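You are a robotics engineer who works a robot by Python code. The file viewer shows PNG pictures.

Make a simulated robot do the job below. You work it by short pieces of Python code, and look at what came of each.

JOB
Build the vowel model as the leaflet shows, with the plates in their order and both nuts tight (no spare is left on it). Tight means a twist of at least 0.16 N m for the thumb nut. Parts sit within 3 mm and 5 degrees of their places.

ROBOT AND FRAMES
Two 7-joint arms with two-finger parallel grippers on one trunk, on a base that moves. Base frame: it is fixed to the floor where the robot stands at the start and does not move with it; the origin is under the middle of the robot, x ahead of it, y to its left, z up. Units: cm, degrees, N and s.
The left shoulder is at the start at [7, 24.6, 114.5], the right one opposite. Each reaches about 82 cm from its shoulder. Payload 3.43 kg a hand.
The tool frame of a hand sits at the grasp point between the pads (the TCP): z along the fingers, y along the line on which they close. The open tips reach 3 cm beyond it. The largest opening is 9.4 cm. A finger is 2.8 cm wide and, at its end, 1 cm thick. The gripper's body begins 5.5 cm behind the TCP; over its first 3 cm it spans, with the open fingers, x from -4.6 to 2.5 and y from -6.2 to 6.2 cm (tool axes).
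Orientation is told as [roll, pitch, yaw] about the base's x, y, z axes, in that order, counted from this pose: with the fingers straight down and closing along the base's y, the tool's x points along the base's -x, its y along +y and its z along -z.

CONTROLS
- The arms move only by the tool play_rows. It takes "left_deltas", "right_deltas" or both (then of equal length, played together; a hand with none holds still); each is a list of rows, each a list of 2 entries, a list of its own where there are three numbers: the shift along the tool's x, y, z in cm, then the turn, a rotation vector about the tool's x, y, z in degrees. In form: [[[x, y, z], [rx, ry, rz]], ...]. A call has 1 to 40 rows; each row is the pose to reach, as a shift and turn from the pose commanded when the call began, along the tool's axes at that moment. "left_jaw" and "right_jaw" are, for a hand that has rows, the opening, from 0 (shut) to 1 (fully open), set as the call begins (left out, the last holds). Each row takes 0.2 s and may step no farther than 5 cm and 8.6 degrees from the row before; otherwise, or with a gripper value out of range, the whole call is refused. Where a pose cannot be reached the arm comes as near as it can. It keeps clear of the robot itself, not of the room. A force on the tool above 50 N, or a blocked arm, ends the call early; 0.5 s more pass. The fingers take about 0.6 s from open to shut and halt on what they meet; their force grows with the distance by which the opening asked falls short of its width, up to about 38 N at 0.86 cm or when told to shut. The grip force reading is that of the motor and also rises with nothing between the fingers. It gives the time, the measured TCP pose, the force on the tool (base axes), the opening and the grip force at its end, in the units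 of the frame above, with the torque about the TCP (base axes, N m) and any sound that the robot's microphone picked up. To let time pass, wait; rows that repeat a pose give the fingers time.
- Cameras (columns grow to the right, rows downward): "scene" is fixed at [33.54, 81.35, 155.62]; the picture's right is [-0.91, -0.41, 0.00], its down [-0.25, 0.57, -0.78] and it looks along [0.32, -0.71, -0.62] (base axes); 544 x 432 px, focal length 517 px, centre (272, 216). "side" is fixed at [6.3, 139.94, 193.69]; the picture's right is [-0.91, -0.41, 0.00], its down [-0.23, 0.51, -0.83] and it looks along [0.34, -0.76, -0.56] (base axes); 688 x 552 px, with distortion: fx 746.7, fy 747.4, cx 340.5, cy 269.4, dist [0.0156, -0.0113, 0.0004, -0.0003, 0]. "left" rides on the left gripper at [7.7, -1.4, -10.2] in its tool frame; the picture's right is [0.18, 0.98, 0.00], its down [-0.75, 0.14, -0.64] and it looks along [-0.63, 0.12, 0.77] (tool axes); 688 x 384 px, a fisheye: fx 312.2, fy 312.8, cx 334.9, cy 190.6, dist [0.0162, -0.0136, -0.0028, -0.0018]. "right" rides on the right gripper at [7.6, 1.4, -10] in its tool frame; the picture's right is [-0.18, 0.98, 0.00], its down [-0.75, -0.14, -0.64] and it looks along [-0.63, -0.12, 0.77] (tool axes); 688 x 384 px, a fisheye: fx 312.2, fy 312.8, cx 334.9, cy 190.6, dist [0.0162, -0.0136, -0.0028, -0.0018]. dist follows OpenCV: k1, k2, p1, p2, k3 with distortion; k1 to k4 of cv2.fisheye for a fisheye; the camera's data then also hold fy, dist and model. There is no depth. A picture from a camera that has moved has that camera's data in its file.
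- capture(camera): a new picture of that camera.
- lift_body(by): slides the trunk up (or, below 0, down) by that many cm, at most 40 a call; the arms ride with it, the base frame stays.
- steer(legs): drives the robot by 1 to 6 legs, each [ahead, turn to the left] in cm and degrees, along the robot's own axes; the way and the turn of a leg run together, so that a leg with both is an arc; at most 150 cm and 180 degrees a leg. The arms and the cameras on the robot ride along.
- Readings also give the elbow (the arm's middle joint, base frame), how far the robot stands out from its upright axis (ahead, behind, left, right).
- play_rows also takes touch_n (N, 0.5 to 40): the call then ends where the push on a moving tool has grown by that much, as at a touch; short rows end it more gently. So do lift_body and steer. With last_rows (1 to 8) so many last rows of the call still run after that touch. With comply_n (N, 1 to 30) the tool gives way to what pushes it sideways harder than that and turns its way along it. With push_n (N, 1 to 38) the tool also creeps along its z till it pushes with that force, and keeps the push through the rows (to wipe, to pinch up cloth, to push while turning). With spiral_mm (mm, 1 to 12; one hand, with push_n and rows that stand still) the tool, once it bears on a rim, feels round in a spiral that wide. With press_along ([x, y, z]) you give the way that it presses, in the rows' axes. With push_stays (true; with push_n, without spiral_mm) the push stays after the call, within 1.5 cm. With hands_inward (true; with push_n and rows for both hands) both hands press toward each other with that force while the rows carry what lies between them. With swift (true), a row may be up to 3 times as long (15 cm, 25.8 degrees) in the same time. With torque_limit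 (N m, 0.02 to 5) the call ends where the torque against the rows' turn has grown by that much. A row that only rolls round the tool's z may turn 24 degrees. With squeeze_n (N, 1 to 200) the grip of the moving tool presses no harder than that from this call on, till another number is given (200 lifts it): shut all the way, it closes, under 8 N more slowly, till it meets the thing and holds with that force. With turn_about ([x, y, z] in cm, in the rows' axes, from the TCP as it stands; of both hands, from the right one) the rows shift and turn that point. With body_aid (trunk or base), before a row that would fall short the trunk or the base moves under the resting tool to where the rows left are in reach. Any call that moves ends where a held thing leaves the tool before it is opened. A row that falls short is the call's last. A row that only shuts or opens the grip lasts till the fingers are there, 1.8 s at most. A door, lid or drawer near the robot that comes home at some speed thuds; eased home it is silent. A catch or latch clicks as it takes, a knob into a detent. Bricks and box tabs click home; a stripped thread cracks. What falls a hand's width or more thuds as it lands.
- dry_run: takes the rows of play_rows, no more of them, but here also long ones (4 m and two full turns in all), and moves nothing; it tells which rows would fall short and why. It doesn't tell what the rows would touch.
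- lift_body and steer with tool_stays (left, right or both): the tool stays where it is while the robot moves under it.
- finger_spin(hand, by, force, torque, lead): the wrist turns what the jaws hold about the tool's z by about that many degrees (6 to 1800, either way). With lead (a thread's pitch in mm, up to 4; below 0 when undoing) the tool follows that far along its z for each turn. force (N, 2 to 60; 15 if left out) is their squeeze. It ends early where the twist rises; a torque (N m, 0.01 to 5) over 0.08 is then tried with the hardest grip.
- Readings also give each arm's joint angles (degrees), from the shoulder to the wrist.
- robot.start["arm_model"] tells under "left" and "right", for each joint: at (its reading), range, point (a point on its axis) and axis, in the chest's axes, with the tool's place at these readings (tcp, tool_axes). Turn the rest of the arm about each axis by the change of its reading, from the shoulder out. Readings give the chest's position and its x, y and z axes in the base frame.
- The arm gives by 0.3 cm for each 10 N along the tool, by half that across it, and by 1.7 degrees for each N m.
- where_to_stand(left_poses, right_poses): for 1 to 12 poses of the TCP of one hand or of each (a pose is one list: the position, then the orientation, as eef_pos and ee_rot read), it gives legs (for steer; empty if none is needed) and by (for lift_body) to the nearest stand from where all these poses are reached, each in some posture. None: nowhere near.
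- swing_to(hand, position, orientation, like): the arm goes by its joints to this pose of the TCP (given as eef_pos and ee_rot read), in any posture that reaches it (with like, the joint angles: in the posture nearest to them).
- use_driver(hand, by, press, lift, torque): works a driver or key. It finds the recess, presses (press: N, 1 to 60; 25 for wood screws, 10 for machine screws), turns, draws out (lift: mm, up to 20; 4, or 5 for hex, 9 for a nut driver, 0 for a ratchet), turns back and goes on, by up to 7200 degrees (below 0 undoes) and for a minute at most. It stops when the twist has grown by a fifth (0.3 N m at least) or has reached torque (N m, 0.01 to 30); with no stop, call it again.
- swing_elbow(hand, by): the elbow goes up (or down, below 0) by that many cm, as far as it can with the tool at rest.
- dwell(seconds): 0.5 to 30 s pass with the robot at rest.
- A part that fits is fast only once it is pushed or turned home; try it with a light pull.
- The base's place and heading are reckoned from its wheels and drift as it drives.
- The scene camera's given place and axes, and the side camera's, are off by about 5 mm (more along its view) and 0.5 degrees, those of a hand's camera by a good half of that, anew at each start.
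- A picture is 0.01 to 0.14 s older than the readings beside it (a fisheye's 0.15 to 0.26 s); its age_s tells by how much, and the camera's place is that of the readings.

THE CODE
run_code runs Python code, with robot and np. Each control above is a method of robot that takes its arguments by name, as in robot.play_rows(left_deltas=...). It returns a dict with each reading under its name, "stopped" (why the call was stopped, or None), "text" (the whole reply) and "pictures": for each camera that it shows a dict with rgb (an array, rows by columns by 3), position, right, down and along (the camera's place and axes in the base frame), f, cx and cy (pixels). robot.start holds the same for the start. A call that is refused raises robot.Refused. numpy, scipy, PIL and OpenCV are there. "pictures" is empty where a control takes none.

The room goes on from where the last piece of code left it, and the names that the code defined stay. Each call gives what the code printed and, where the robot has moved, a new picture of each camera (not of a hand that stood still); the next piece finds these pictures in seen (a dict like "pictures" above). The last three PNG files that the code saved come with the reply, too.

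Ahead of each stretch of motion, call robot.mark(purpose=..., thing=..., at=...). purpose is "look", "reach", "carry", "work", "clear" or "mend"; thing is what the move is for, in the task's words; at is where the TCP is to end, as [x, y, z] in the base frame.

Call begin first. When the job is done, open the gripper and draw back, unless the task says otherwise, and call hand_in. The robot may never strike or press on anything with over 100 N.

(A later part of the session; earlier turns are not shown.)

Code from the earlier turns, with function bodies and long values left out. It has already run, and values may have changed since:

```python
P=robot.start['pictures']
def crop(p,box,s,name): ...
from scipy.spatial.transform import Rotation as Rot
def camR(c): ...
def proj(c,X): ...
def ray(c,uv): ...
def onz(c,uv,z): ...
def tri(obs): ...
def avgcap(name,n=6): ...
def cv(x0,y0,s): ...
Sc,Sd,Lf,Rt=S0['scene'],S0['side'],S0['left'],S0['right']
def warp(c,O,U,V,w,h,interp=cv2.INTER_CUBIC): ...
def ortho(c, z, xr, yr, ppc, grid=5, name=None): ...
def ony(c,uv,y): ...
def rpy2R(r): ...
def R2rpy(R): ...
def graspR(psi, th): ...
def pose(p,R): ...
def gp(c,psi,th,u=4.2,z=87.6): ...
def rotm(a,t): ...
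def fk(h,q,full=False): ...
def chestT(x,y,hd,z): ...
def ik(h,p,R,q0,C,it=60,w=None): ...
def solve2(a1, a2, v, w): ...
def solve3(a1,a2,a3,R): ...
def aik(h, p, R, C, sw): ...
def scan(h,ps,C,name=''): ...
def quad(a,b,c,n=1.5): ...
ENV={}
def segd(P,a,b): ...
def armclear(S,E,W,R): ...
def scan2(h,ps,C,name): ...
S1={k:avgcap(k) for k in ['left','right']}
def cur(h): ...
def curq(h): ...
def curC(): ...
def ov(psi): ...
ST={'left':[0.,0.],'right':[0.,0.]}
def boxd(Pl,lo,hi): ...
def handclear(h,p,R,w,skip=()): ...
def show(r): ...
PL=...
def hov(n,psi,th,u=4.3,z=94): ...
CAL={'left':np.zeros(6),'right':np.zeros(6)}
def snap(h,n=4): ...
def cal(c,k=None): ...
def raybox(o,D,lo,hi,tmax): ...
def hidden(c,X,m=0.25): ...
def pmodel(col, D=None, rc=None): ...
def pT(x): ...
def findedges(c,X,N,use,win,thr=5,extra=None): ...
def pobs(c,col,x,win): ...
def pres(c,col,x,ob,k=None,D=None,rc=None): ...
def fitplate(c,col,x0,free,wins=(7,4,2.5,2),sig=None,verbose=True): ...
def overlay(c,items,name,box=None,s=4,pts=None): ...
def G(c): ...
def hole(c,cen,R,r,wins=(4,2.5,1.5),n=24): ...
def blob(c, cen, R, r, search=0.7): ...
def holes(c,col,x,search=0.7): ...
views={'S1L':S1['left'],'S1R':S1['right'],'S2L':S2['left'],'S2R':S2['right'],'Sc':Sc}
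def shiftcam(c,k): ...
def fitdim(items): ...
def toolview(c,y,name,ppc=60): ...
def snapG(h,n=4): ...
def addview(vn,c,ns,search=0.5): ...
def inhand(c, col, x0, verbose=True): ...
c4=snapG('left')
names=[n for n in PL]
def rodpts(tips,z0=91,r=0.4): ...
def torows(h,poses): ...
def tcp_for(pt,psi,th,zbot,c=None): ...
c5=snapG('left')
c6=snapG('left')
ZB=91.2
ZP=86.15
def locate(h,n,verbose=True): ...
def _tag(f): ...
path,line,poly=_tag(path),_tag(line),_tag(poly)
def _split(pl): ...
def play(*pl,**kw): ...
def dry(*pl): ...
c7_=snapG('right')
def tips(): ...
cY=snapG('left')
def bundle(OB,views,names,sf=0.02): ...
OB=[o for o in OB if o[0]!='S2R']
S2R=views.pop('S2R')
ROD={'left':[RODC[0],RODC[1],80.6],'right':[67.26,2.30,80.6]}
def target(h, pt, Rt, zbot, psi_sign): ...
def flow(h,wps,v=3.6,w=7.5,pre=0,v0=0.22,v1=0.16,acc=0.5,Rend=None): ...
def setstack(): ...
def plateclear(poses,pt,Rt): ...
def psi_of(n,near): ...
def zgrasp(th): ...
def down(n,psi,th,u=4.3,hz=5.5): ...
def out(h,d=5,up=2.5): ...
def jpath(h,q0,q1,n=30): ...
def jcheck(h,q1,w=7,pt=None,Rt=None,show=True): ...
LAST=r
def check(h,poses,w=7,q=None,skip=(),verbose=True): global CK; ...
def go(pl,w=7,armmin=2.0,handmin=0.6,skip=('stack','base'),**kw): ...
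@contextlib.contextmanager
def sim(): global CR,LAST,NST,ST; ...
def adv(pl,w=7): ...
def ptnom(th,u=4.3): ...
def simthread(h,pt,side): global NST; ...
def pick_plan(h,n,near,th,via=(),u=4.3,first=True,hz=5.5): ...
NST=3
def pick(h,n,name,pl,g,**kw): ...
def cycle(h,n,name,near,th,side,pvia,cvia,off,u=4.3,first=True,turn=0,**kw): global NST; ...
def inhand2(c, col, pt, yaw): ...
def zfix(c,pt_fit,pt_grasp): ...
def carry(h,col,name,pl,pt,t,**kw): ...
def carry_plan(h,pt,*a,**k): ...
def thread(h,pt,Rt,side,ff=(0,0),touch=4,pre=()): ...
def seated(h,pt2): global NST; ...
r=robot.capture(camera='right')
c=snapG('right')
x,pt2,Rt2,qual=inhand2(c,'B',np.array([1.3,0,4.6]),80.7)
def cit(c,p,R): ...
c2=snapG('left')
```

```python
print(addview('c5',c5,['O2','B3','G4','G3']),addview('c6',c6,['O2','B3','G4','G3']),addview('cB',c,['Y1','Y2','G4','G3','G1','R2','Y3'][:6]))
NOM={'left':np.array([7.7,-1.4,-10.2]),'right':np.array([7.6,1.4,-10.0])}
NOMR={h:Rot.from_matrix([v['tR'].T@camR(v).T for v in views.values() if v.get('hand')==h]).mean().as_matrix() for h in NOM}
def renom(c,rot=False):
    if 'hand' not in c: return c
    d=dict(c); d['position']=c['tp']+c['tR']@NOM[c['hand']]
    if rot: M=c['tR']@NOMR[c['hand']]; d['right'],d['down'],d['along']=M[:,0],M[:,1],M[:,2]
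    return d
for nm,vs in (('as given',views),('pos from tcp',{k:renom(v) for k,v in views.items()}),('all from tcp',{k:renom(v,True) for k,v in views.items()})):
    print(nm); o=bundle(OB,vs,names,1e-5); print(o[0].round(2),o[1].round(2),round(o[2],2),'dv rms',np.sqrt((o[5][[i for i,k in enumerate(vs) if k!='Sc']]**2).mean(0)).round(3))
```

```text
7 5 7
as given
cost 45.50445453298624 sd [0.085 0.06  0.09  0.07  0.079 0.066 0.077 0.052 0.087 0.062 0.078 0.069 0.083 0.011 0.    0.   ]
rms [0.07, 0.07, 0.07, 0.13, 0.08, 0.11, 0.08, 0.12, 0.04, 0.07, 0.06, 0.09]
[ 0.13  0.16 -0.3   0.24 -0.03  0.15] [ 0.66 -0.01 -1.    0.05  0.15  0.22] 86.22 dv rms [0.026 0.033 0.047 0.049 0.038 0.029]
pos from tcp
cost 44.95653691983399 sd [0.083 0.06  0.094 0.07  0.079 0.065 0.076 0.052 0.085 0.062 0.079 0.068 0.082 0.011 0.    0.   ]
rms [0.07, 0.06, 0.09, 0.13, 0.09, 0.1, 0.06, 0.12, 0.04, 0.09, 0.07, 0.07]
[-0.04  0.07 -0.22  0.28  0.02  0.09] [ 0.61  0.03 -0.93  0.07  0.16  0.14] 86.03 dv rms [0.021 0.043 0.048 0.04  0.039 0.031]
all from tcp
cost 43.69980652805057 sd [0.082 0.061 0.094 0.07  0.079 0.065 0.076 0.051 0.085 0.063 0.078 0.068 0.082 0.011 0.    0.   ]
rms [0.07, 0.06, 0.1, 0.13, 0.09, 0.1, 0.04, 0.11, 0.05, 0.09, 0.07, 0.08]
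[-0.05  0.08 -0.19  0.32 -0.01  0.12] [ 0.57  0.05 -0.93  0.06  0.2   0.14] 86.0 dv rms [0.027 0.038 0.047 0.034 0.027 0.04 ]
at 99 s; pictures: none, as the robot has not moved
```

```python
def snapG(h,n=4):
    c=avgcap(h,n)
    if h+'_raw' not in LAST: LAST[h+'_raw']=cur(h)
    pr,Rr=LAST[h+'_raw']; R=Rot.from_matrix([Rr,camR(c).T@NOMR[h].T]).mean().as_matrix(); pc=c['position']-R@NOM[h]; p=(pr+pc)/2
    LAST[h+'_eef_pos']=p; LAST[h+'_ee_rot']=R2rpy(R)
    c.update(hand=h,tp=p,tR=R,w=LAST[h+'_gripper_width']); c=renom(c,True); G(c); c['gap']=(pc-pr).round(2); return c
c=snapG('right'); print(c['gap']); x,pt2,Rt2,qual=inhand2(c,'B',np.array([1.3,0,4.6]),80.7)
ok=thread('right',pt2,Rt2,1)
if ok: seated('right',pt2)
```

```text
[-0.03  0.13  0.19]
held B [ 67.19   2.67 116.16  81.21   0.24   0.02] holes,inliers (3, np.int64(61)) in tool [ 1.25 -0.06  4.5 ]
 plan right 32 rows; ikerr 0.000 q [124  36  38 124  -4  -9 102] margin J1 14 maxstep 1 E [ 53. -40. 131.] arm {'rods': 5.6} hand {'rods': 1.5, 'stack': 0.1}
R t=107.2 [66.68, -1.99, 99.2] err [ 0.09 -0.11  0.41] [-0.01 -0.06 -0.01] F [0.7, 0.3, 1.5] T [0.05, 0.04, -0.02] w 5.48 38.2 q [126, 36, 38, 124, -4, -9, 103] E [53, -41, 132] cz 119.46
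   ! ["stopped in row 32 (right hand): the force on the tool changed by as much as was asked; the commanded pose now lies on the row's line, as far along as the tool got"]
   plate bottom 96.06 (expected 96.00), centre [67.33  2.21]
stack 5 [67.27  2.28 80.7 ]
at 107 s; pictures: scene, right, side
```

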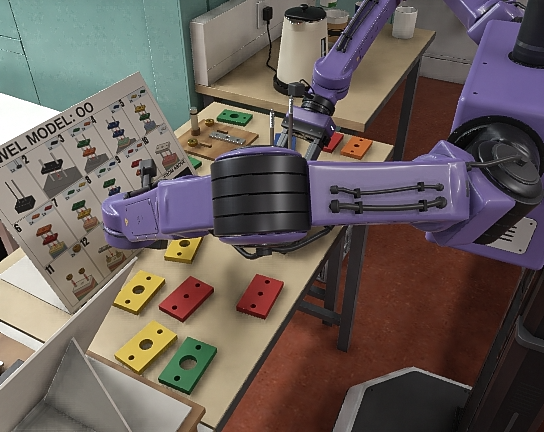

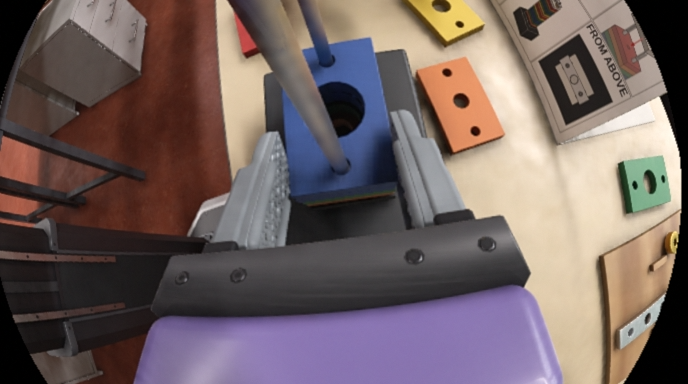

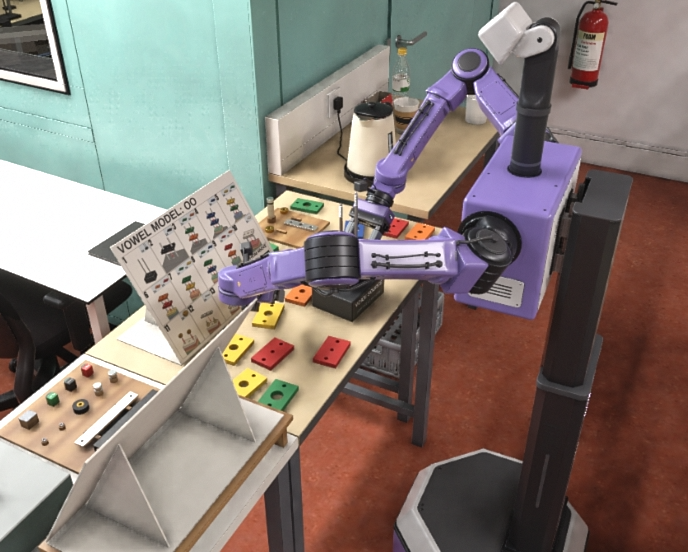

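```python
c=snapG('right'); cc=cal(c); o=(cc['position']-c['tp'])@c['tR']
for uv in [(153,311),(530,272),(163,262),(509,218),(150,322),(527,290),(135,383),(559,383)]:
    d=ray(cc,uv)[0]@c['tR']; print(uv,(o+d*(2.5-o[0])/d[0]).round(2))
crop(c7_,(400,0,688,260),4,'a.png'); crop(c4,(0,50,240,230),5,'b.png'); crop(S1['right'],(490,140,620,330),5,'c.png')
```

```text
(153, 311) [ 2.5  -4.5  -7.73]
(530, 272) [ 2.5   4.61 -7.63]
(163, 262) [ 2.5  -4.84 -6.06]
(509, 218) [ 2.5   4.73 -5.98]
(150, 322) [ 2.5  -4.47 -8.06]
(527, 290) [ 2.5   4.36 -8.05]
(135, 383) [ 2.5  -4.35 -9.77]
(559, 383) [  2.5    4.37 -10.18]
at 107 s; pictures: a.png, b.png, c.png
```

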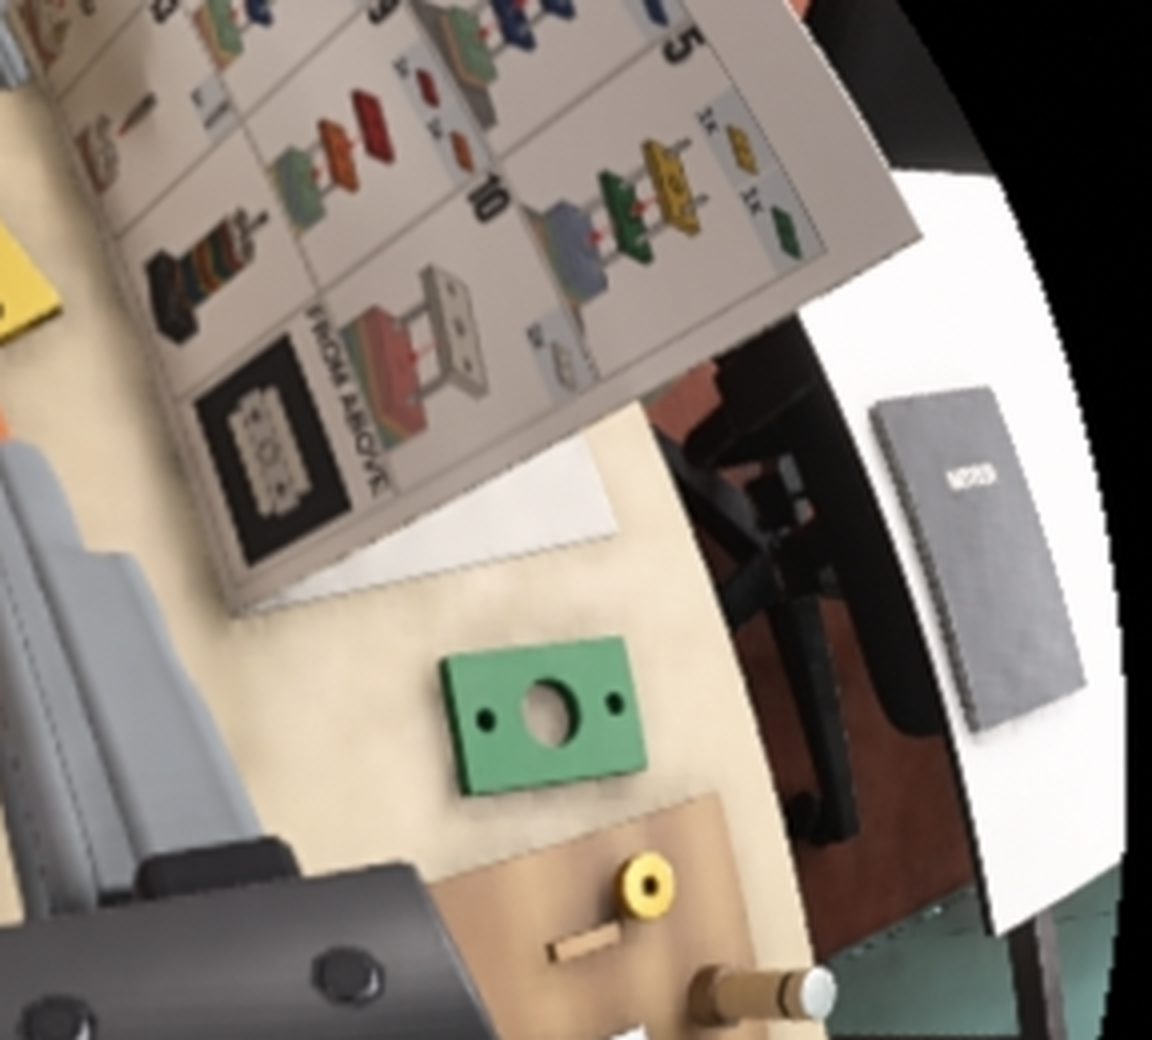

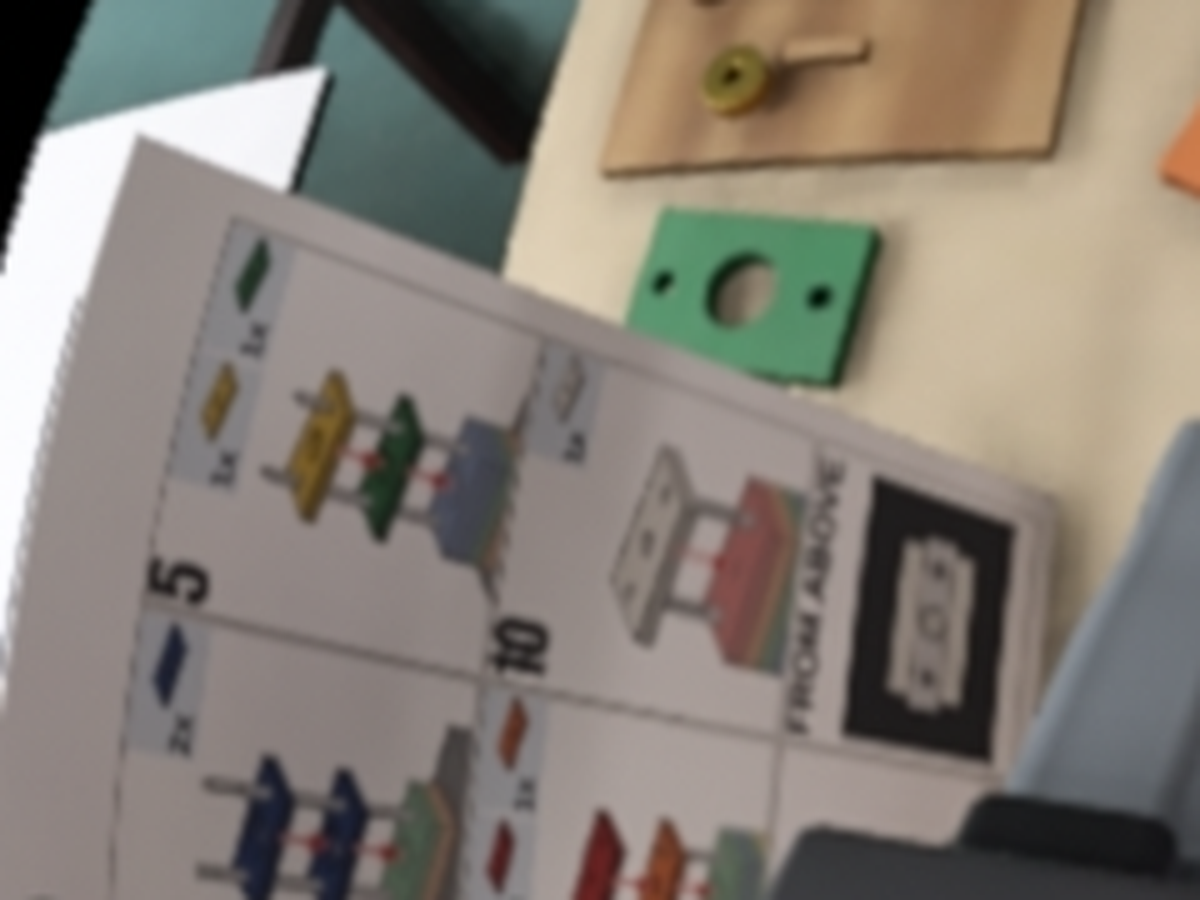

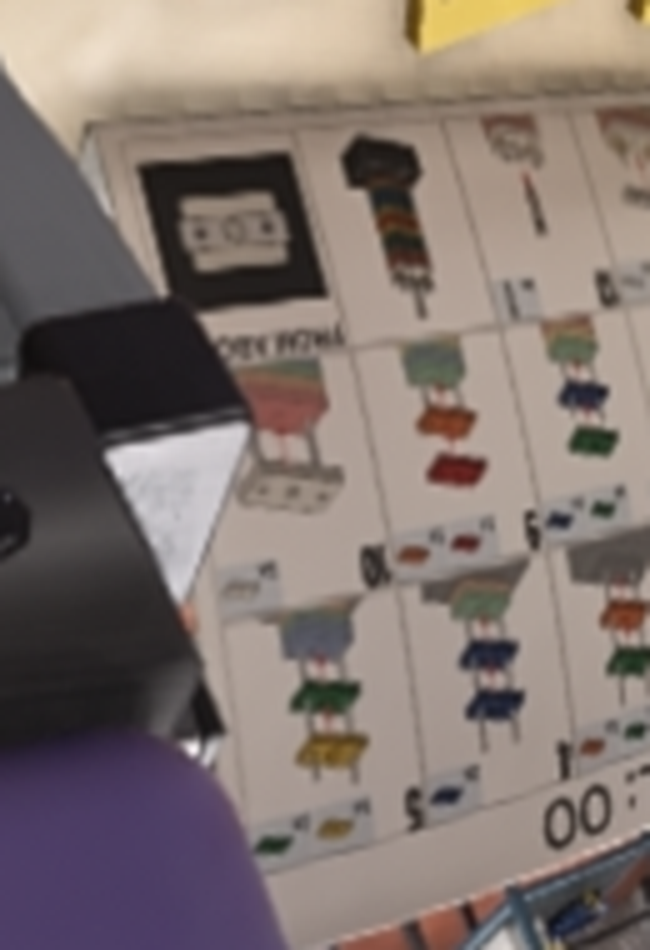

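```python
A=cv(400,0,4); B=cv(0,50,5)
TRc,e=tri([(cal(c7_),A(922,236)),(cal(c4),B(138,133))]); print(TRc.round(2),e)
BRc,e=tri([(cal(c7_),A(235,612)),(cal(c4),B(1055,493)),(cal(S1['right']),cv(490,140,5)(88,122))]); print(BRc.round(2),e)
print(tri([(cal(c7_),A(650,885)),(cal(c4),B(733,76))]), tri([(cal(c7_),A(717,793)),(cal(c4),B(603,172))]))
ENV['leaflet']=quad(BRc,BRc+[3.3,41.8,0],TRc,0.7)
def handclear(h,p,R,w,skip=()):
    out={}; sg=-1 if h=='left' else 1; bw=max(4.8,w/2+1.5)
    for k,Pp in ENV.items():
        if k in skip: continue
        Pl=(Pp-p)@R
        out[k]=min(boxd(Pl,[-1.4,w/2,-5.5],[1.4,w/2+1.5,3]),boxd(Pl,[-1.4,-w/2-1.5,-5.5],[1.4,-w/2,3]),boxd(Pl,[-2.5,-bw,-8],[2.5,bw,-5.5]),boxd(Pl,[-2.5,-4.6,-11],[2.5,4.6,-8]),boxd(Pl,[-4.6,-2.8,-11.5],[-2.5,2.8,-5.5]),np.linalg.norm(Pl-[9.1,1.4*sg,-10.5],axis=1).min()-1.9,segd(Pl,np.array([3,0,-13.5]),np.array([8,1.4*sg,-11.3]))-0.8)
    return out
print(PL['G4'])
for th in (50,40,30,25):
    res=[]
    for dz in (0,3,6,10):
        w_=hov('G4',psi_of('G4',-190),th,4.3,zgrasp(th)+dz); R=graspR(*w_[3:]); res.append(round(handclear('right',np.array(w_[:3]),R,7.1)['leaflet'],1))
    w_=hov('G4',psi_of('G4',-190),th,4.3,zgrasp(th)); print(th,res); scan2('right',pose(w_[:3],R),curC(),'G4')
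```

```text
[102.29  -3.29 111.43] [array([-0.4,  0.2]), array([-0.5, -0.2])]
[87.57 -2.06 85.51] [array([-0.1,  1.6]), array([0.5, 1.2]), array([0.4, 1.1])]
(array([100.2832865 , -17.49706751,  87.59332332]), [array([-0.1,  0. ]), array([-0.1, -0. ])]) (array([106.12876485, -15.36796472,  85.98654379]), [array([-0.4,  0.1]), array([-0.4, -0.1])])
(np.float64(99.30269900392118), np.float64(-9.718641659738992), np.float64(-10.911269297299988))
50 [np.float64(0.5), np.float64(0.7), np.float64(0.8), np.float64(1.0)]
G4      d=56 | sw20 lea 4 J567 [ 56  39 108] | sw40 lea 4 J567 [42 49 97] | sw60 lea 4 J567 [29 58 86] | sw80 lea 4 J567 [15 65 74] 
40 [np.float64(0.6), np.float64(0.8), np.float64(0.9), np.float64(1.0)]
G4      d=57 | sw20 lea 3 J567 [-78 -35 -79] | sw40 lea 3 J567 [65 46 78] | sw60 lea 3 J567 [48 56 71] | sw80 lea 3 J567 [31 65 61] 
30 [np.float64(0.7), np.float64(0.8), np.float64(0.9), np.float64(1.0)]
G4      d=59 | sw20 lea 3 J567 [ -48  -40 -106] | sw40 lea 3 J567 [-67 -48 -99] | sw60 lea 3 J567 [66 58 53] | sw80 lea 3 J567 [46 67 47] 
25 [np.float64(0.7), np.float64(0.8), np.float64(0.9), np.float64(1.0)]
G4      d=60 | sw20 lea 3 J567 [ -35  -45 -116] | sw40 lea 3 J567 [ -56  -53 -108] | sw60 lea 3 J567 [ -73  -61 -104] | sw80 lea 3 J567 [53 69 39]
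at 107 s; pictures: none, as the robot has not moved
```

```python
def biased(n,psi,th,u,z,lat):
    w_=hov(n,psi,th,u,z); s=ov(psi+90)*lat; return [w_[0]+s[0],w_[1]+s[1],z,psi,th]
ps=psi_of('G4',-190)+2.0; print(ps, ov(ps+90))
hv=biased('G4',ps,50,4.3,92.0,0.9)
pl=flow('right',[out('right'),[76,-14,103,-135,50],biased('G4',ps+6,50,8,98,3.0),hv],pre=1)
robot.mark(purpose='reach',thing='green plate',at=biased('G4',ps,50,4.3,88.15,0.25)[:3])
r=go(pl,w=6.8,right_jaw=0.72)
c,x=locate('right','G4')
overlay(c,[('G',x)],'a.png',box=(100,0,560,280),s=3,pts=np.linspace(BRc,TRc,30))
```

```text
-188.9112692973 [-0.1549047  -0.98792942  0.        ]
 plan right 20 rows; ikerr 0.000 q [112 -13  14  72  63  30 114] margin J2 10 maxstep 13 E [ 59. -18. 128.] arm {'leaflet': 5.9, 'rods': 5.7} hand {'leaflet': 2.1, 'rods': 1.7, 'stack': 0.5}
R t=112.0 [94.79, -10.02, 92.25] err [-0.13 -0.08  0.25] [-0.06  0.01 -0.07] F [0.2, 0.0, -0.3] T [0.02, 0.03, 0.0] w 6.78 0.0 q [113, -11, 15, 72, 62, 31, 113] E [58, -18, 128] cz 119.49
G4 map [ 99.3   -9.72  86.15 -10.91] edges [ 99.35  -9.55  86.15 -10.85] holes [ 99.36  -9.57  86.15 -10.91] S 6.42
at 112 s; pictures: scene, right, side, a.png
```

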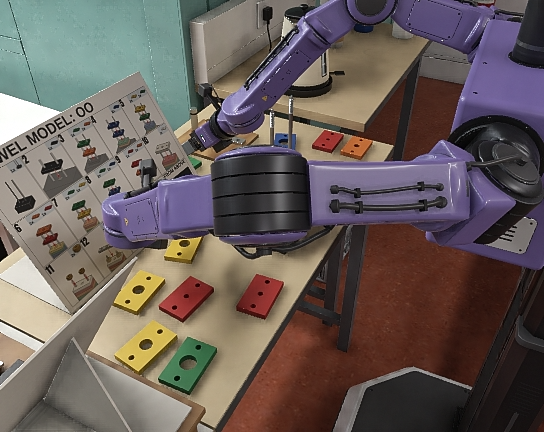

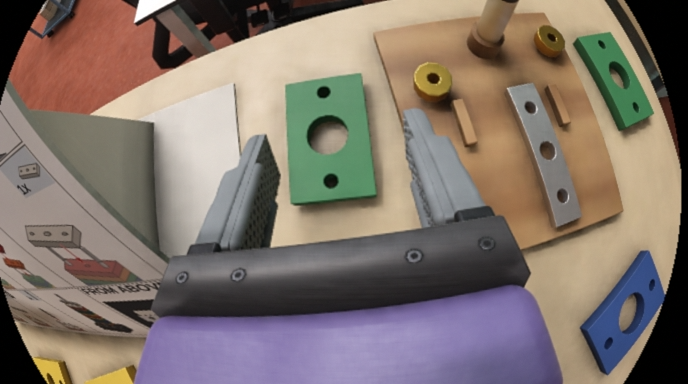

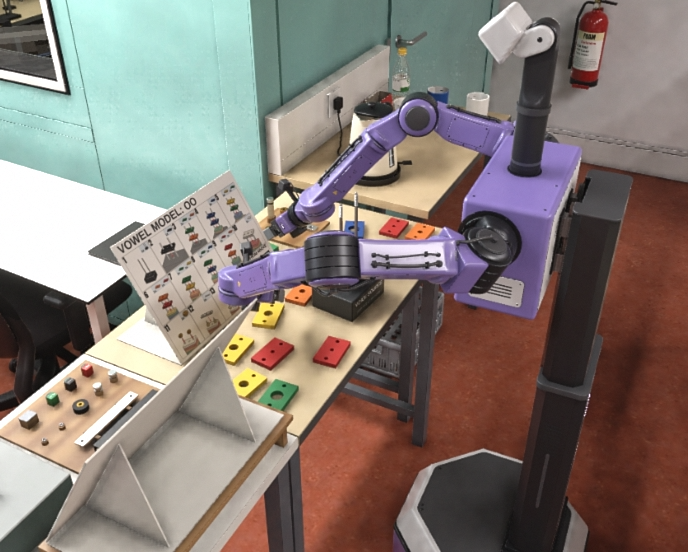

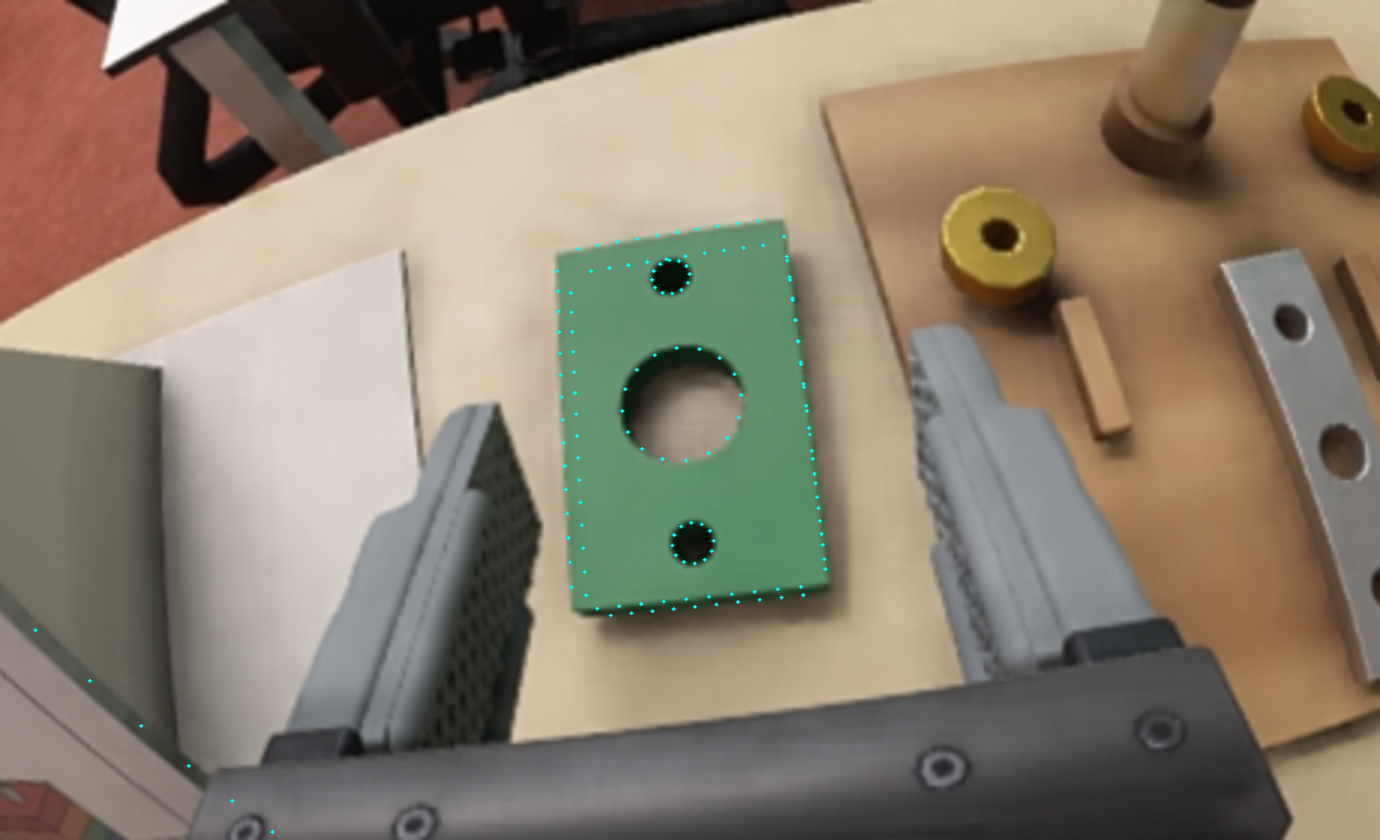

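```python
cG4=c
def target(h,pt,Rt,zbot,psi_sign):
    a=ROD[h][2]-180*psi_sign; a=ST[h][0]+(a-ST[h][0]+180)%360-180; th=ST[h][1]; R=graspR(a,th); ax=R@Rt[:,0]
    dy=(np.degrees(np.arctan2(ax[1],ax[0]))-a+90)%180-90; a-=dy-0.3*np.clip(dy,-0.7,0.7); R=graspR(a,th)
    return np.array([ROD[h][0],ROD[h][1],zbot+1.2])-R@pt,R,a
ps=psi_of('G4',-190)+1.0
g=biased('G4',ps,50,4.3,88.15,0.15)
pl=flow('right',[biased('G4',ps,50,4.3,90.3,0.15),g],v=0.62,v0=0.7,v1=0.5)
cv_=[biased('G4',ps+8,50,8,98,3.0),[78,-15,108,-135,50]]
with sim():
    adv(pl,6.8); p2,pt,t=carry_plan('right',ptnom(50),1,via=cv_,off=((9.5,5,0.6),(3.5,1.5,1.4))); adv(p2,5.5); simthread('right',pt,1)
r=go(pl,w=6.8,touch_n=4)
c=snapG('right'); x,ptg,Rtg=inhand(c,'G',[*PL['G4'][:2],ZP,PL['G4'][2]])
```

```text
plan right 8 rows; ikerr 0.000 q [105 -14  14  65  62  33 114] margin J2 9 maxstep 1 E [ 59. -17. 124.] arm {'leaflet': 3.7, 'rods': 6.2, 'stack': 6.9} hand {'leaflet': 0.9}
   plate clearance {'leaflet': 5.4, 'rods': 1.1}
 plan right 21 rows; ikerr 0.000 q [158  34  36 122  14 -35 124] margin J1 8 maxstep 13 E [ 43. -40. 142.] arm {'leaflet': 3.7, 'rods': 6.2, 'stack': 6.9} hand {'leaflet': 1.0, 'rods': 3.0}
 plan right 29 rows; ikerr 0.000 q [128  36  37 124   1 -11 100] margin J1 13 maxstep 1 E [ 52. -40. 133.] arm {'rods': 5.7} hand {'rods': 1.7, 'stack': 0.4}
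 plan right 8 rows; ikerr 0.000 q [105 -14  14  65  62  33 114] margin J2 9 maxstep 1 E [ 59. -17. 124.] arm {'leaflet': 3.7, 'rods': 6.2, 'stack': 6.9} hand {'leaflet': 0.9}
R t=114.2 [95.21, -8.89, 88.04] err [ 0.12  0.08 -0.11] [-0.13  0.02 -0.17] F [-0.6, -0.2, 1.2] T [0.02, -0.01, 0.01] w 6.77 0.0 q [104, -12, 16, 64, 60, 34, 112] E [59, -18, 123] cz 119.47
plate G [ 99.27  -9.66  85.96 -10.82   0.36   0.23] bias 0.03 holes [-1, 0, 1] n 48 cost 1.1 in tool [ 1.12 -0.05  4.51]
at 114 s; pictures: scene, right, side
```

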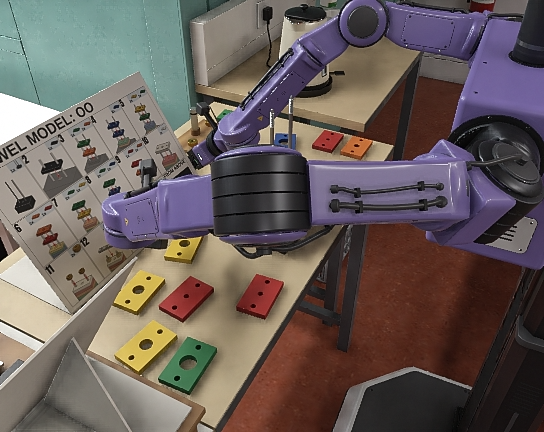

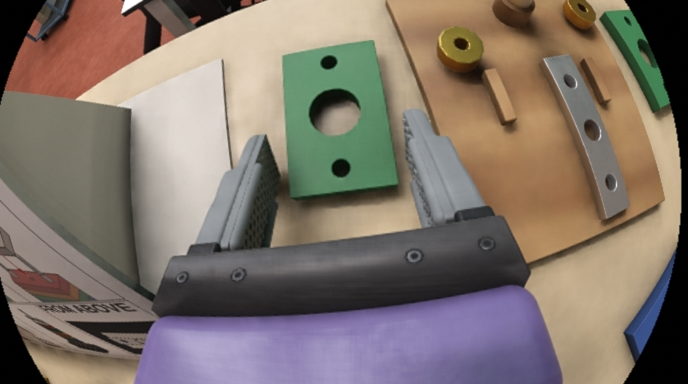

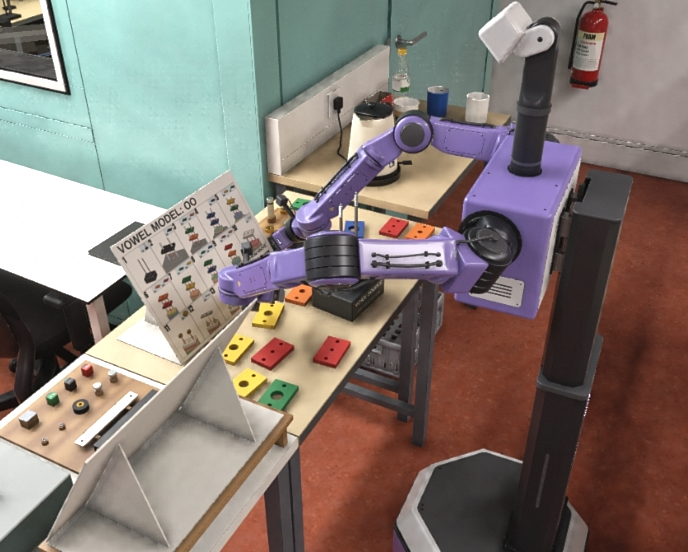

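```python
cG4b=c
pl,pt,t=carry_plan('right',ptg,1,via=cv_,off=((9.5,5,0.6),(3.5,1.5,1.4)),lift=3.5)
good,pt2,Rt2,c,x=carry('right','G','green plate',pl,pt,t); assert good
ok=thread('right',pt2,Rt2,1)
if ok: seated('right',pt2)
```

```text
plate clearance {'leaflet': 5.4, 'rods': 1.1}
 plan right 21 rows; ikerr 0.000 q [159  33  36 122  17 -35 121] margin J1 8 maxstep 11 E [ 43. -39. 142.] arm {'leaflet': 3.6, 'rods': 6.4, 'stack': 6.9} hand {'leaflet': 1.0, 'rods': 3.1}
R t=119.1 [66.85, -1.85, 118.17] err [0.18 0.01 0.03] [-0.01 -0.06  0.12] F [-0.2, -0.1, -0.1] T [-0.05, -0.01, 0.0] w 5.5 37.6 q [160, 31, 34, 122, 22, -35, 117] E [42, -38, 143] cz 119.46
held G [ 67.45   2.29 116.35  79.85   0.46   0.08] holes,inliers (3, np.int64(64)) in tool [ 1.3  -0.03  4.37]
   used [ 1.2  -0.05  4.6 ]
 plan right 30 rows; ikerr 0.000 q [129  35  36 124  10 -11  91] margin J1 10 maxstep 1 E [ 52. -40. 133.] arm {'rods': 5.7} hand {'rods': 1.7, 'stack': 0.2}
R t=122.6 [66.56, -1.82, 111.81] err [-0.11  0.15 11.72] [-0.01 -0.06 -0.26] F [0.3, 3.4, -1.1] T [0.01, -0.01, -0.03] w 5.5 38.0 q [152, 32, 33, 125, 19, -26, 107] E [46, -39, 140] cz 119.46
   ! ["stopped in row 13 (right hand): the force on the tool changed by as much as was asked; the commanded pose now lies on the row's line, as far along as the tool got"]
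   plate bottom 108.57 (expected 97.20), centre [67.18  2.43]
at 123 s; pictures: scene, right, side
```

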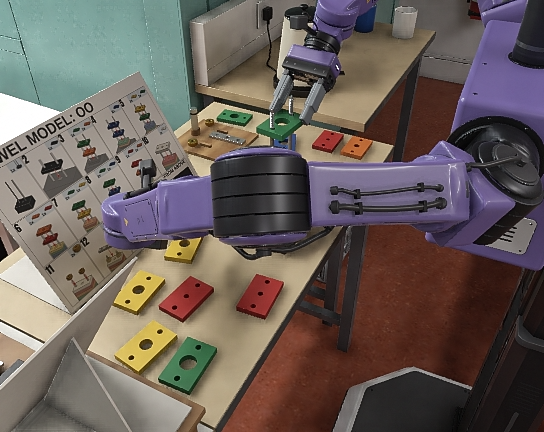

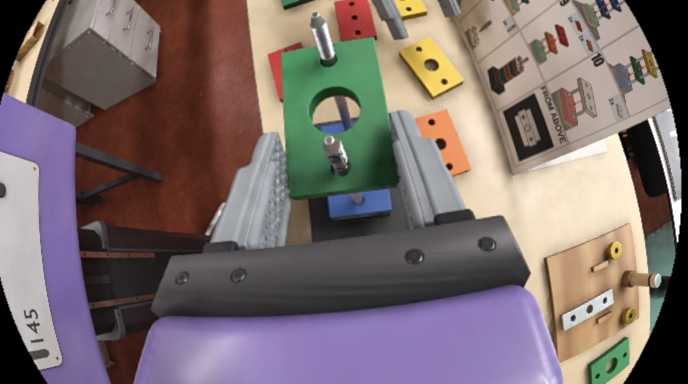

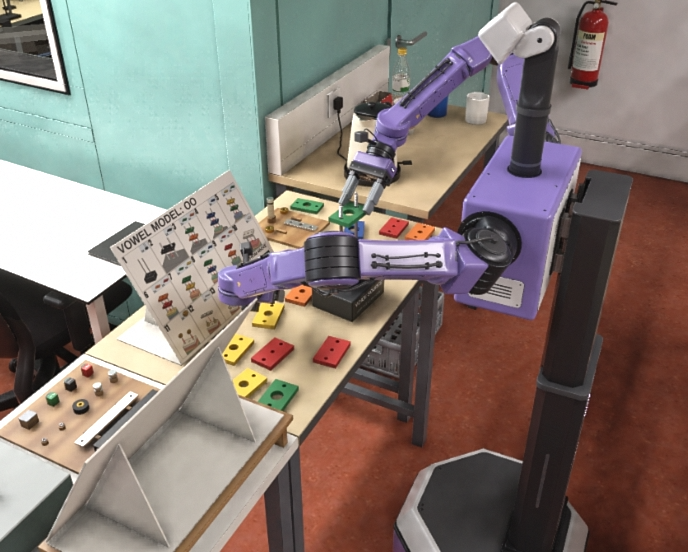

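```python
def goon(h,pt,touch=5):
    # after a stop on the rods: give way to the sideways force and go on down
    F=np.array(LAST[h+'_force'][:2]); n=np.linalg.norm(F); d=F/n*(0.045+0.015*n) if n>1.5 else np.zeros(2)
    p,Rm=cur(h); zb=ZB+1.2*NST; dz=(p+Rm@pt)[2]-1.2-(zb-0.35)
    r=go(poly(h,[p+[*d,-0.3],p+[*d,-dz]],0.62),w=5.5,touch_n=touch); p,Rm=cur(h); e=p+Rm@pt
    print('   plate bottom %.2f (expected %.2f), centre'%(e[2]-1.2,zb),e[:2].round(2)); return abs(e[2]-1.2-zb)<0.3
ok=goon('right',pt2)
if ok: seated('right',pt2)
```

```text
plan right 20 rows; ikerr 0.000 q [129  35  36 124  11 -11  91] margin J4 18 maxstep 1 E [ 52. -40. 133.] arm {'rods': 5.5} hand {'rods': 1.4, 'stack': 0.1}
R t=127.9 [66.55, -2.02, 100.37] err [-0.02 -0.3   0.28] [-0.02 -0.12 -0.2 ] F [1.7, 0.1, 0.0] T [0.05, 0.0, -0.02] w 5.5 37.1 q [130, 35, 36, 124, 12, -11, 90] E [52, -40, 133] cz 119.46
   plate bottom 97.13 (expected 97.20), centre [67.17  2.23]
stack 6 [67.23  2.26 80.7 ]
at 128 s; pictures: scene, right, side
```

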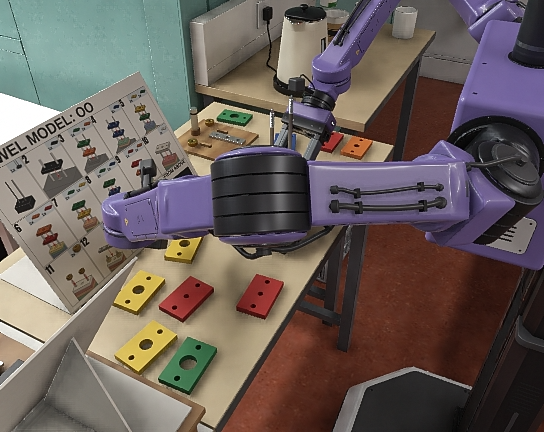

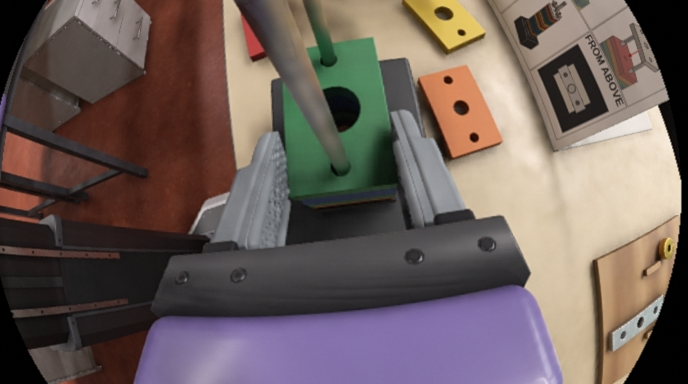

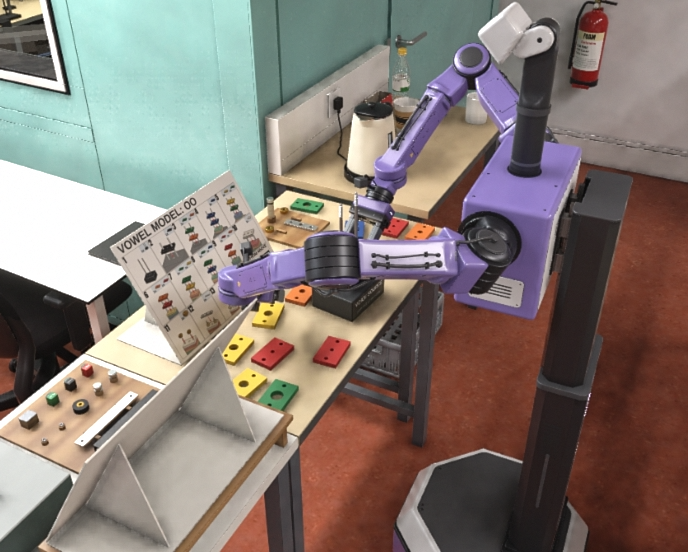

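```python
print(NST,ST,ROD,LAST['time_s'])
pl=flow('right',[out('right'),[79,-9,100,-88.6,50]],pre=1)
robot.mark(purpose='clear',thing='green plate',at=[79,-9,100])
r=go(pl,right_jaw=0.76)
c,x=locate('left','Y1')
with sim():
    print('Y1'); adv(pick_plan('left','Y1',100,50,first=False,hz=4)[0])
    pl,pt,t=carry_plan('left',ptnom(50),0,via=[[77,18,106,92,50]],off=((9.5,2,0.6),(3.5,0.7,1.4))); adv(pl,5.5); simthread('left',pt,0)
    print('R1'); adv(pick_plan('left','R1',90,50,via=[[65,19,101,87,50]])[0])
    pl,pt,t=carry_plan('left',ptnom(50),0,via=[[65,20,102,86,50]],off=((9.5,1,0.6),(3.5,0.5,1.4))); adv(pl,5.5); simthread('left',pt,0)
```

```text
6 {'left': [np.float64(102.9), np.float64(50.0)], 'right': [np.float64(-98.6140932666724), np.float64(50.0)]} {'left': [np.float64(67.32745995140054), np.float64(2.233030460702012), 80.6], 'right': [np.float64(67.2287468212824), np.float64(2.2570013599050283), 80.7]} 127.9
 plan right 10 rows; ikerr 0.000 q [119  32  36  90  18 -51  93] margin J4 15 maxstep 10 E [ 55. -39. 130.] arm {'rods': 5.8} hand {'rods': 1.7, 'stack': 0.6}
R t=130.6 [79.1, -8.87, 99.78] err [ 0.1   0.13 -0.22] [0.3  0.2  0.03] F [0.4, -0.2, -0.6] T [0.0, 0.0, -0.01] w 7.2 0.0 q [118, 32, 36, 90, 18, -51, 94] E [55, -39, 129] cz 119.53
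Y1 map [ 82.13  16.36  86.15 102.69] edges [ 82.33  16.35  86.15 102.77] holes [ 82.33  16.34  86.15 102.69] S 6.37
Y1
 plan left 6 rows; ikerr 0.000 q [101  45  38  81  15 -45  83] margin J4 56 maxstep 3 E [ 54.  43. 122.] arm {'stand': 3.6} hand {'leaflet': 2.6}
   plate clearance {'rods': 1.1}
 plan left 16 rows; ikerr 0.000 q [149  41  38 111  16 -62 116] margin J1 19 maxstep 6 E [ 46.  42. 138.] arm {'stand': 3.6} hand {'leaflet': 3.3, 'rods': 3.0}
 plan left 27 rows; ikerr 0.000 q [128  40  36 113   7 -42  95] margin J1 21 maxstep 1 E [ 52.  42. 132.] arm {'rods': 5.7} hand {'rods': 2.0, 'stack': 0.5}
R1
 plan left 14 rows; ikerr 0.000 q [132  78  10 113 -16 -50  86] margin J1 7 maxstep 11 E [ 38.  53. 122.] arm {'stand': 4.8, 'rods': 5.7} hand {'rods': 2.0, 'stack': 0.6}
   plate clearance {'rods': 1.1, 'base': 5.5, 'stack': 3.8}
 plan left 16 rows; ikerr 0.000 q [146  43  42 111  12 -62 120] margin J1 7 maxstep 20 E [ 46.  43. 137.] arm {'stand': 5.2} hand {'rods': 3.0}
 plan left 25 rows; ikerr 0.000 q [128  43  38 114   3 -44 101] margin J1 24 maxstep 1 E [ 51.  43. 131.] arm {'rods': 5.7} hand {'rods': 2.6, 'stack': 0.5}
at 131 s; pictures: scene, right, side
```

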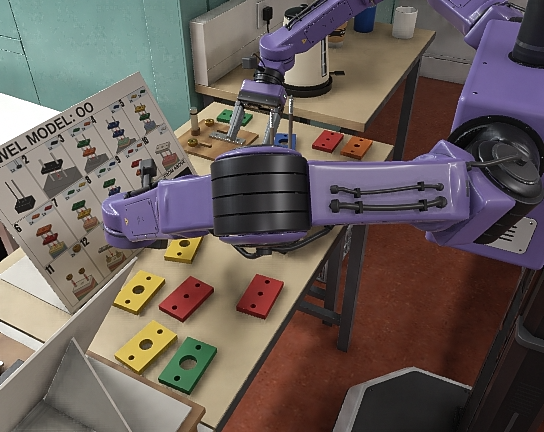

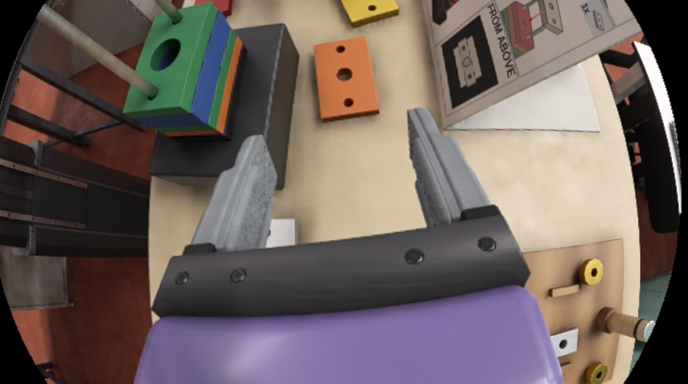

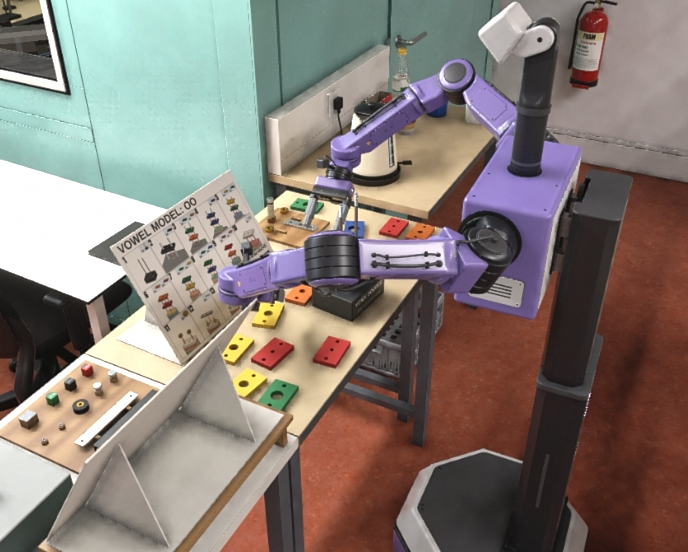

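```python
def rodshift():
    c=avgcap('scene',3); out=[]
    for u in (272,290):
        row=[]
        for im in (Sc['rgb'],c['rgb']):
            g=im[124:131,u-5:u+6].astype(float).mean(2).mean(0); w=np.clip(np.percentile(g,80)-g-10,0,None); row.append((w*np.arange(11)).sum()/w.sum())
        out.append(round(row[1]-row[0],2))
    return out
print(rodshift())
def cycle(h,n,name,near,th,side,pvia,cvia,off,u=4.3,first=True,turn=0,hz=5.5,**kw):
    pl,g=pick_plan(h,n,near,th,via=pvia,u=u,first=first,hz=hz)
    good,pt,c=pick(h,n,name,pl,g,**kw); HELD.update(pt=pt); assert good,'grasp pose'
    finish(h,n,name,pt,side,cvia,off,turn,**kw)
def finish(h,n,name,pt,side,cvia,off,turn=0,**kw):
    pl,pt,t=carry_plan(h,pt,side,via=cvia,off=off,turn=turn)
    good,pt2,Rt2,c,x=carry(h,n[0],name,pl,pt,t,**kw); HELD.update(pt=pt2,Rt=Rt2); assert good,'in hand'
    assert thread(h,pt2,Rt2,side,touch=5),'not seated'
    seated(h,pt2)
HELD={}; ROD['left']=[67.34,2.24,80.6]
cycle('left','Y1','yellow plate',100,50,0,[],[[77,18,106,92,50]],((9.5,2,0.6),(3.5,0.7,1.4)),first=False,hz=4)
```

```text
[np.float64(2.14), np.float64(0.04)]
 plan left 6 rows; ikerr 0.000 q [101  45  38  81  15 -45  83] margin J4 56 maxstep 3 E [ 54.  43. 122.] arm {'stand': 3.6} hand {'leaflet': 2.6}
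L t=132.3 [81.36, 20.61, 88.33] err [-0.03  0.07  0.18] [-0.13  0.1   0.32] F [-0.6, -0.9, 0.0] T [0.01, 0.01, 0.0] w 7.14 0.0 q [102, 44, 37, 82, 15, -45, 83] E [54, 43, 122] cz 119.53
plate Y [ 82.41  16.22  85.79 102.82   0.16  -0.2 ] bias 0.07 holes [-1, 0, 1] n 48 cost 1.6 in tool [ 0.9  -0.05  5.01]
   plate clearance {'leaflet': 6.0, 'rods': 1.1}
 plan left 16 rows; ikerr 0.000 q [150  40  38 111  17 -62 116] margin J1 18 maxstep 6 E [ 45.  42. 138.] arm {'stand': 3.7} hand {'leaflet': 3.3, 'rods': 3.3}
L t=136.2 [68.14, 6.5, 118.53] err [ 0.08 -0.1  -0.1 ] [ 0.04  0.25 -0.01] F [-0.2, -1.0, -0.8] T [0.06, -0.05, -0.02] w 5.5 37.9 q [150, 40, 38, 110, 17, -62, 117] E [45, 42, 139] cz 119.48
held Y [ 67.32   2.12 116.16  80.71   0.46   0.46] holes,inliers (3, np.int64(52)) in tool [1.04 0.02 4.95]
   used [0.97 0.04 5.09]
 plan left 28 rows; ikerr 0.000 q [129  40  35 113   8 -43  95] margin J1 20 maxstep 1 E [ 51.  42. 132.] arm {'rods': 6.0} hand {'rods': 2.3, 'stack': 0.5}
L t=143.5 [68.12, 6.6, 101.83] err [ 0.   -0.1   0.05] [-0.07  0.21  0.11] F [-1.6, -2.7, 0.7] T [-0.1, 0.0, 0.01] w 5.5 38.2 q [128, 40, 35, 113, 8, -43, 94] E [52, 42, 132] cz 119.41
   plate bottom 98.11 (expected 98.40), centre [67.34  2.14]
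stack 7 [67.34  2.2  80.6 ]
at 144 s; pictures: scene, left, side
```

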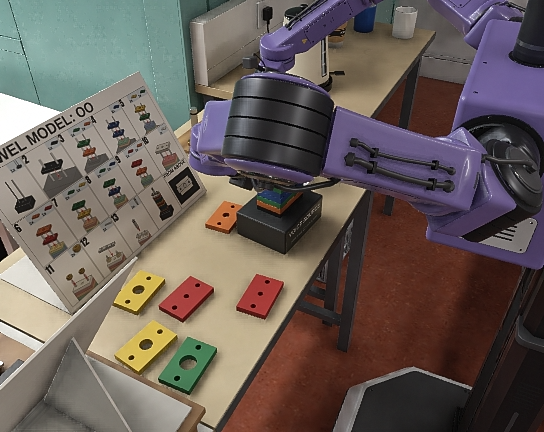

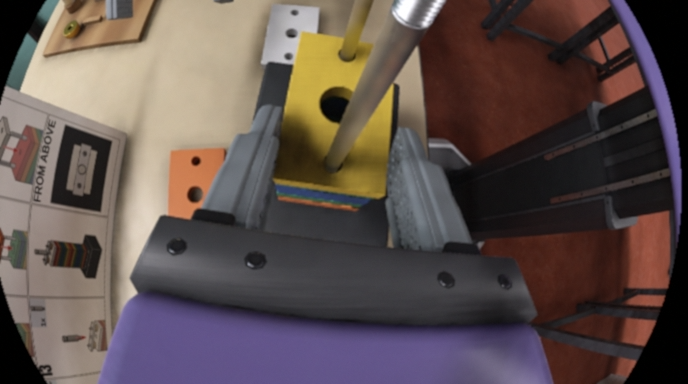

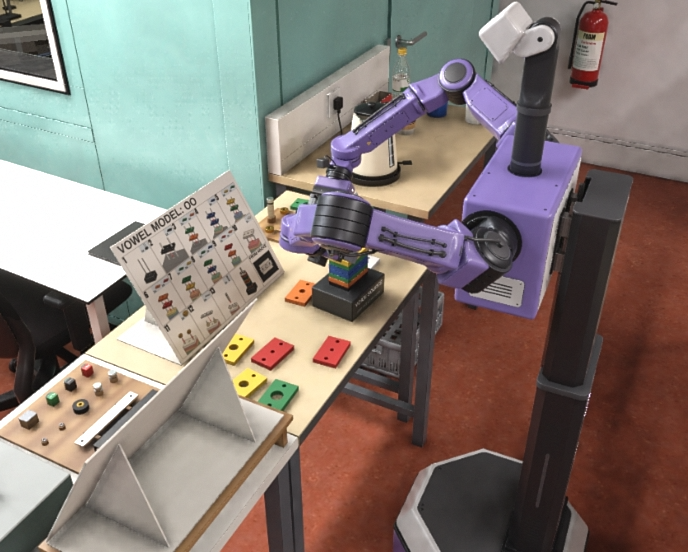

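```python
CAL['left'][:3]+=[0.13,-0.02,-0.15]; ROD['left']=[67.33,2.19,80.6]
for pv,cvv,of in (([[65,19,102,87,50]],[[65,20,102,86,50]],((9.5,1,0.6),(3.5,0.5,1.4))),([[66,20,99,87,50]],[[68,19,100,86,50]],((9.5,2.5,0.6),(3.5,1,1.4))),([[66,20,99,87,50]],[[67,16.5,100,86,50]],((9.5,2.5,0.6),(3.5,1,1.4)))):
  with sim():
    print('R1'); adv(pick_plan('left','R1',90,50,via=pv)[0])
    pl,pt,t=carry_plan('left',ptnom(50),0,via=cvv,off=of); adv(pl,5.5); print(CK['mg'].round())
```

```text
R1
 plan left 14 rows; ikerr 0.000 q [132  77   9 113 -15 -49  85] margin J1 7 maxstep 10 E [ 39.  53. 122.] arm {'stand': 4.8, 'rods': 5.9} hand {'rods': 2.2, 'stack': 0.5}
   plate clearance {'rods': 1.1, 'base': 5.5, 'stack': 3.8}
 plan left 16 rows; ikerr 0.000 q [147  42  41 111  13 -62 119] margin J1 8 maxstep 18 E [ 46.  43. 137.] arm {'stand': 5.2} hand {'rods': 3.0}
[  8.  65. 106.  23. 144.  87.  51.]
R1
 plan left 14 rows; ikerr 0.000 q [133  77   8 113 -14 -49  84] margin J1 9 maxstep 11 E [ 39.  53. 122.] arm {'stand': 4.9, 'rods': 5.9} hand {'rods': 2.2, 'stack': 0.6}
   plate clearance {'rods': 1.1, 'base': 4.2, 'stack': 2.9}
 plan left 17 rows; ikerr 0.000 q [146  43  42 111  12 -62 120] margin J1 14 maxstep 16 E [ 46.  43. 137.] arm {'stand': 5.0} hand {'rods': 3.0}
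[ 14.  66. 105.  26. 147.  86.  50.]
R1
 plan left 14 rows; ikerr 0.000 q [133  77   8 113 -14 -49  84] margin J1 9 maxstep 11 E [ 39.  53. 122.] arm {'stand': 4.9, 'rods': 5.9} hand {'rods': 2.2, 'stack': 0.6}
   plate clearance {'rods': 1.1, 'base': 3.2, 'stack': 0.8}
 plan left 17 rows; ikerr 0.000 q [145  44  43 111  11 -62 121] margin J1 14 maxstep 15 E [ 46.  43. 137.] arm {'stand': 5.6} hand {'rods': 3.0}
[ 14.  67. 104.  24. 147.  86.  50.]
at 144 s; pictures: none, as the robot has not moved
```

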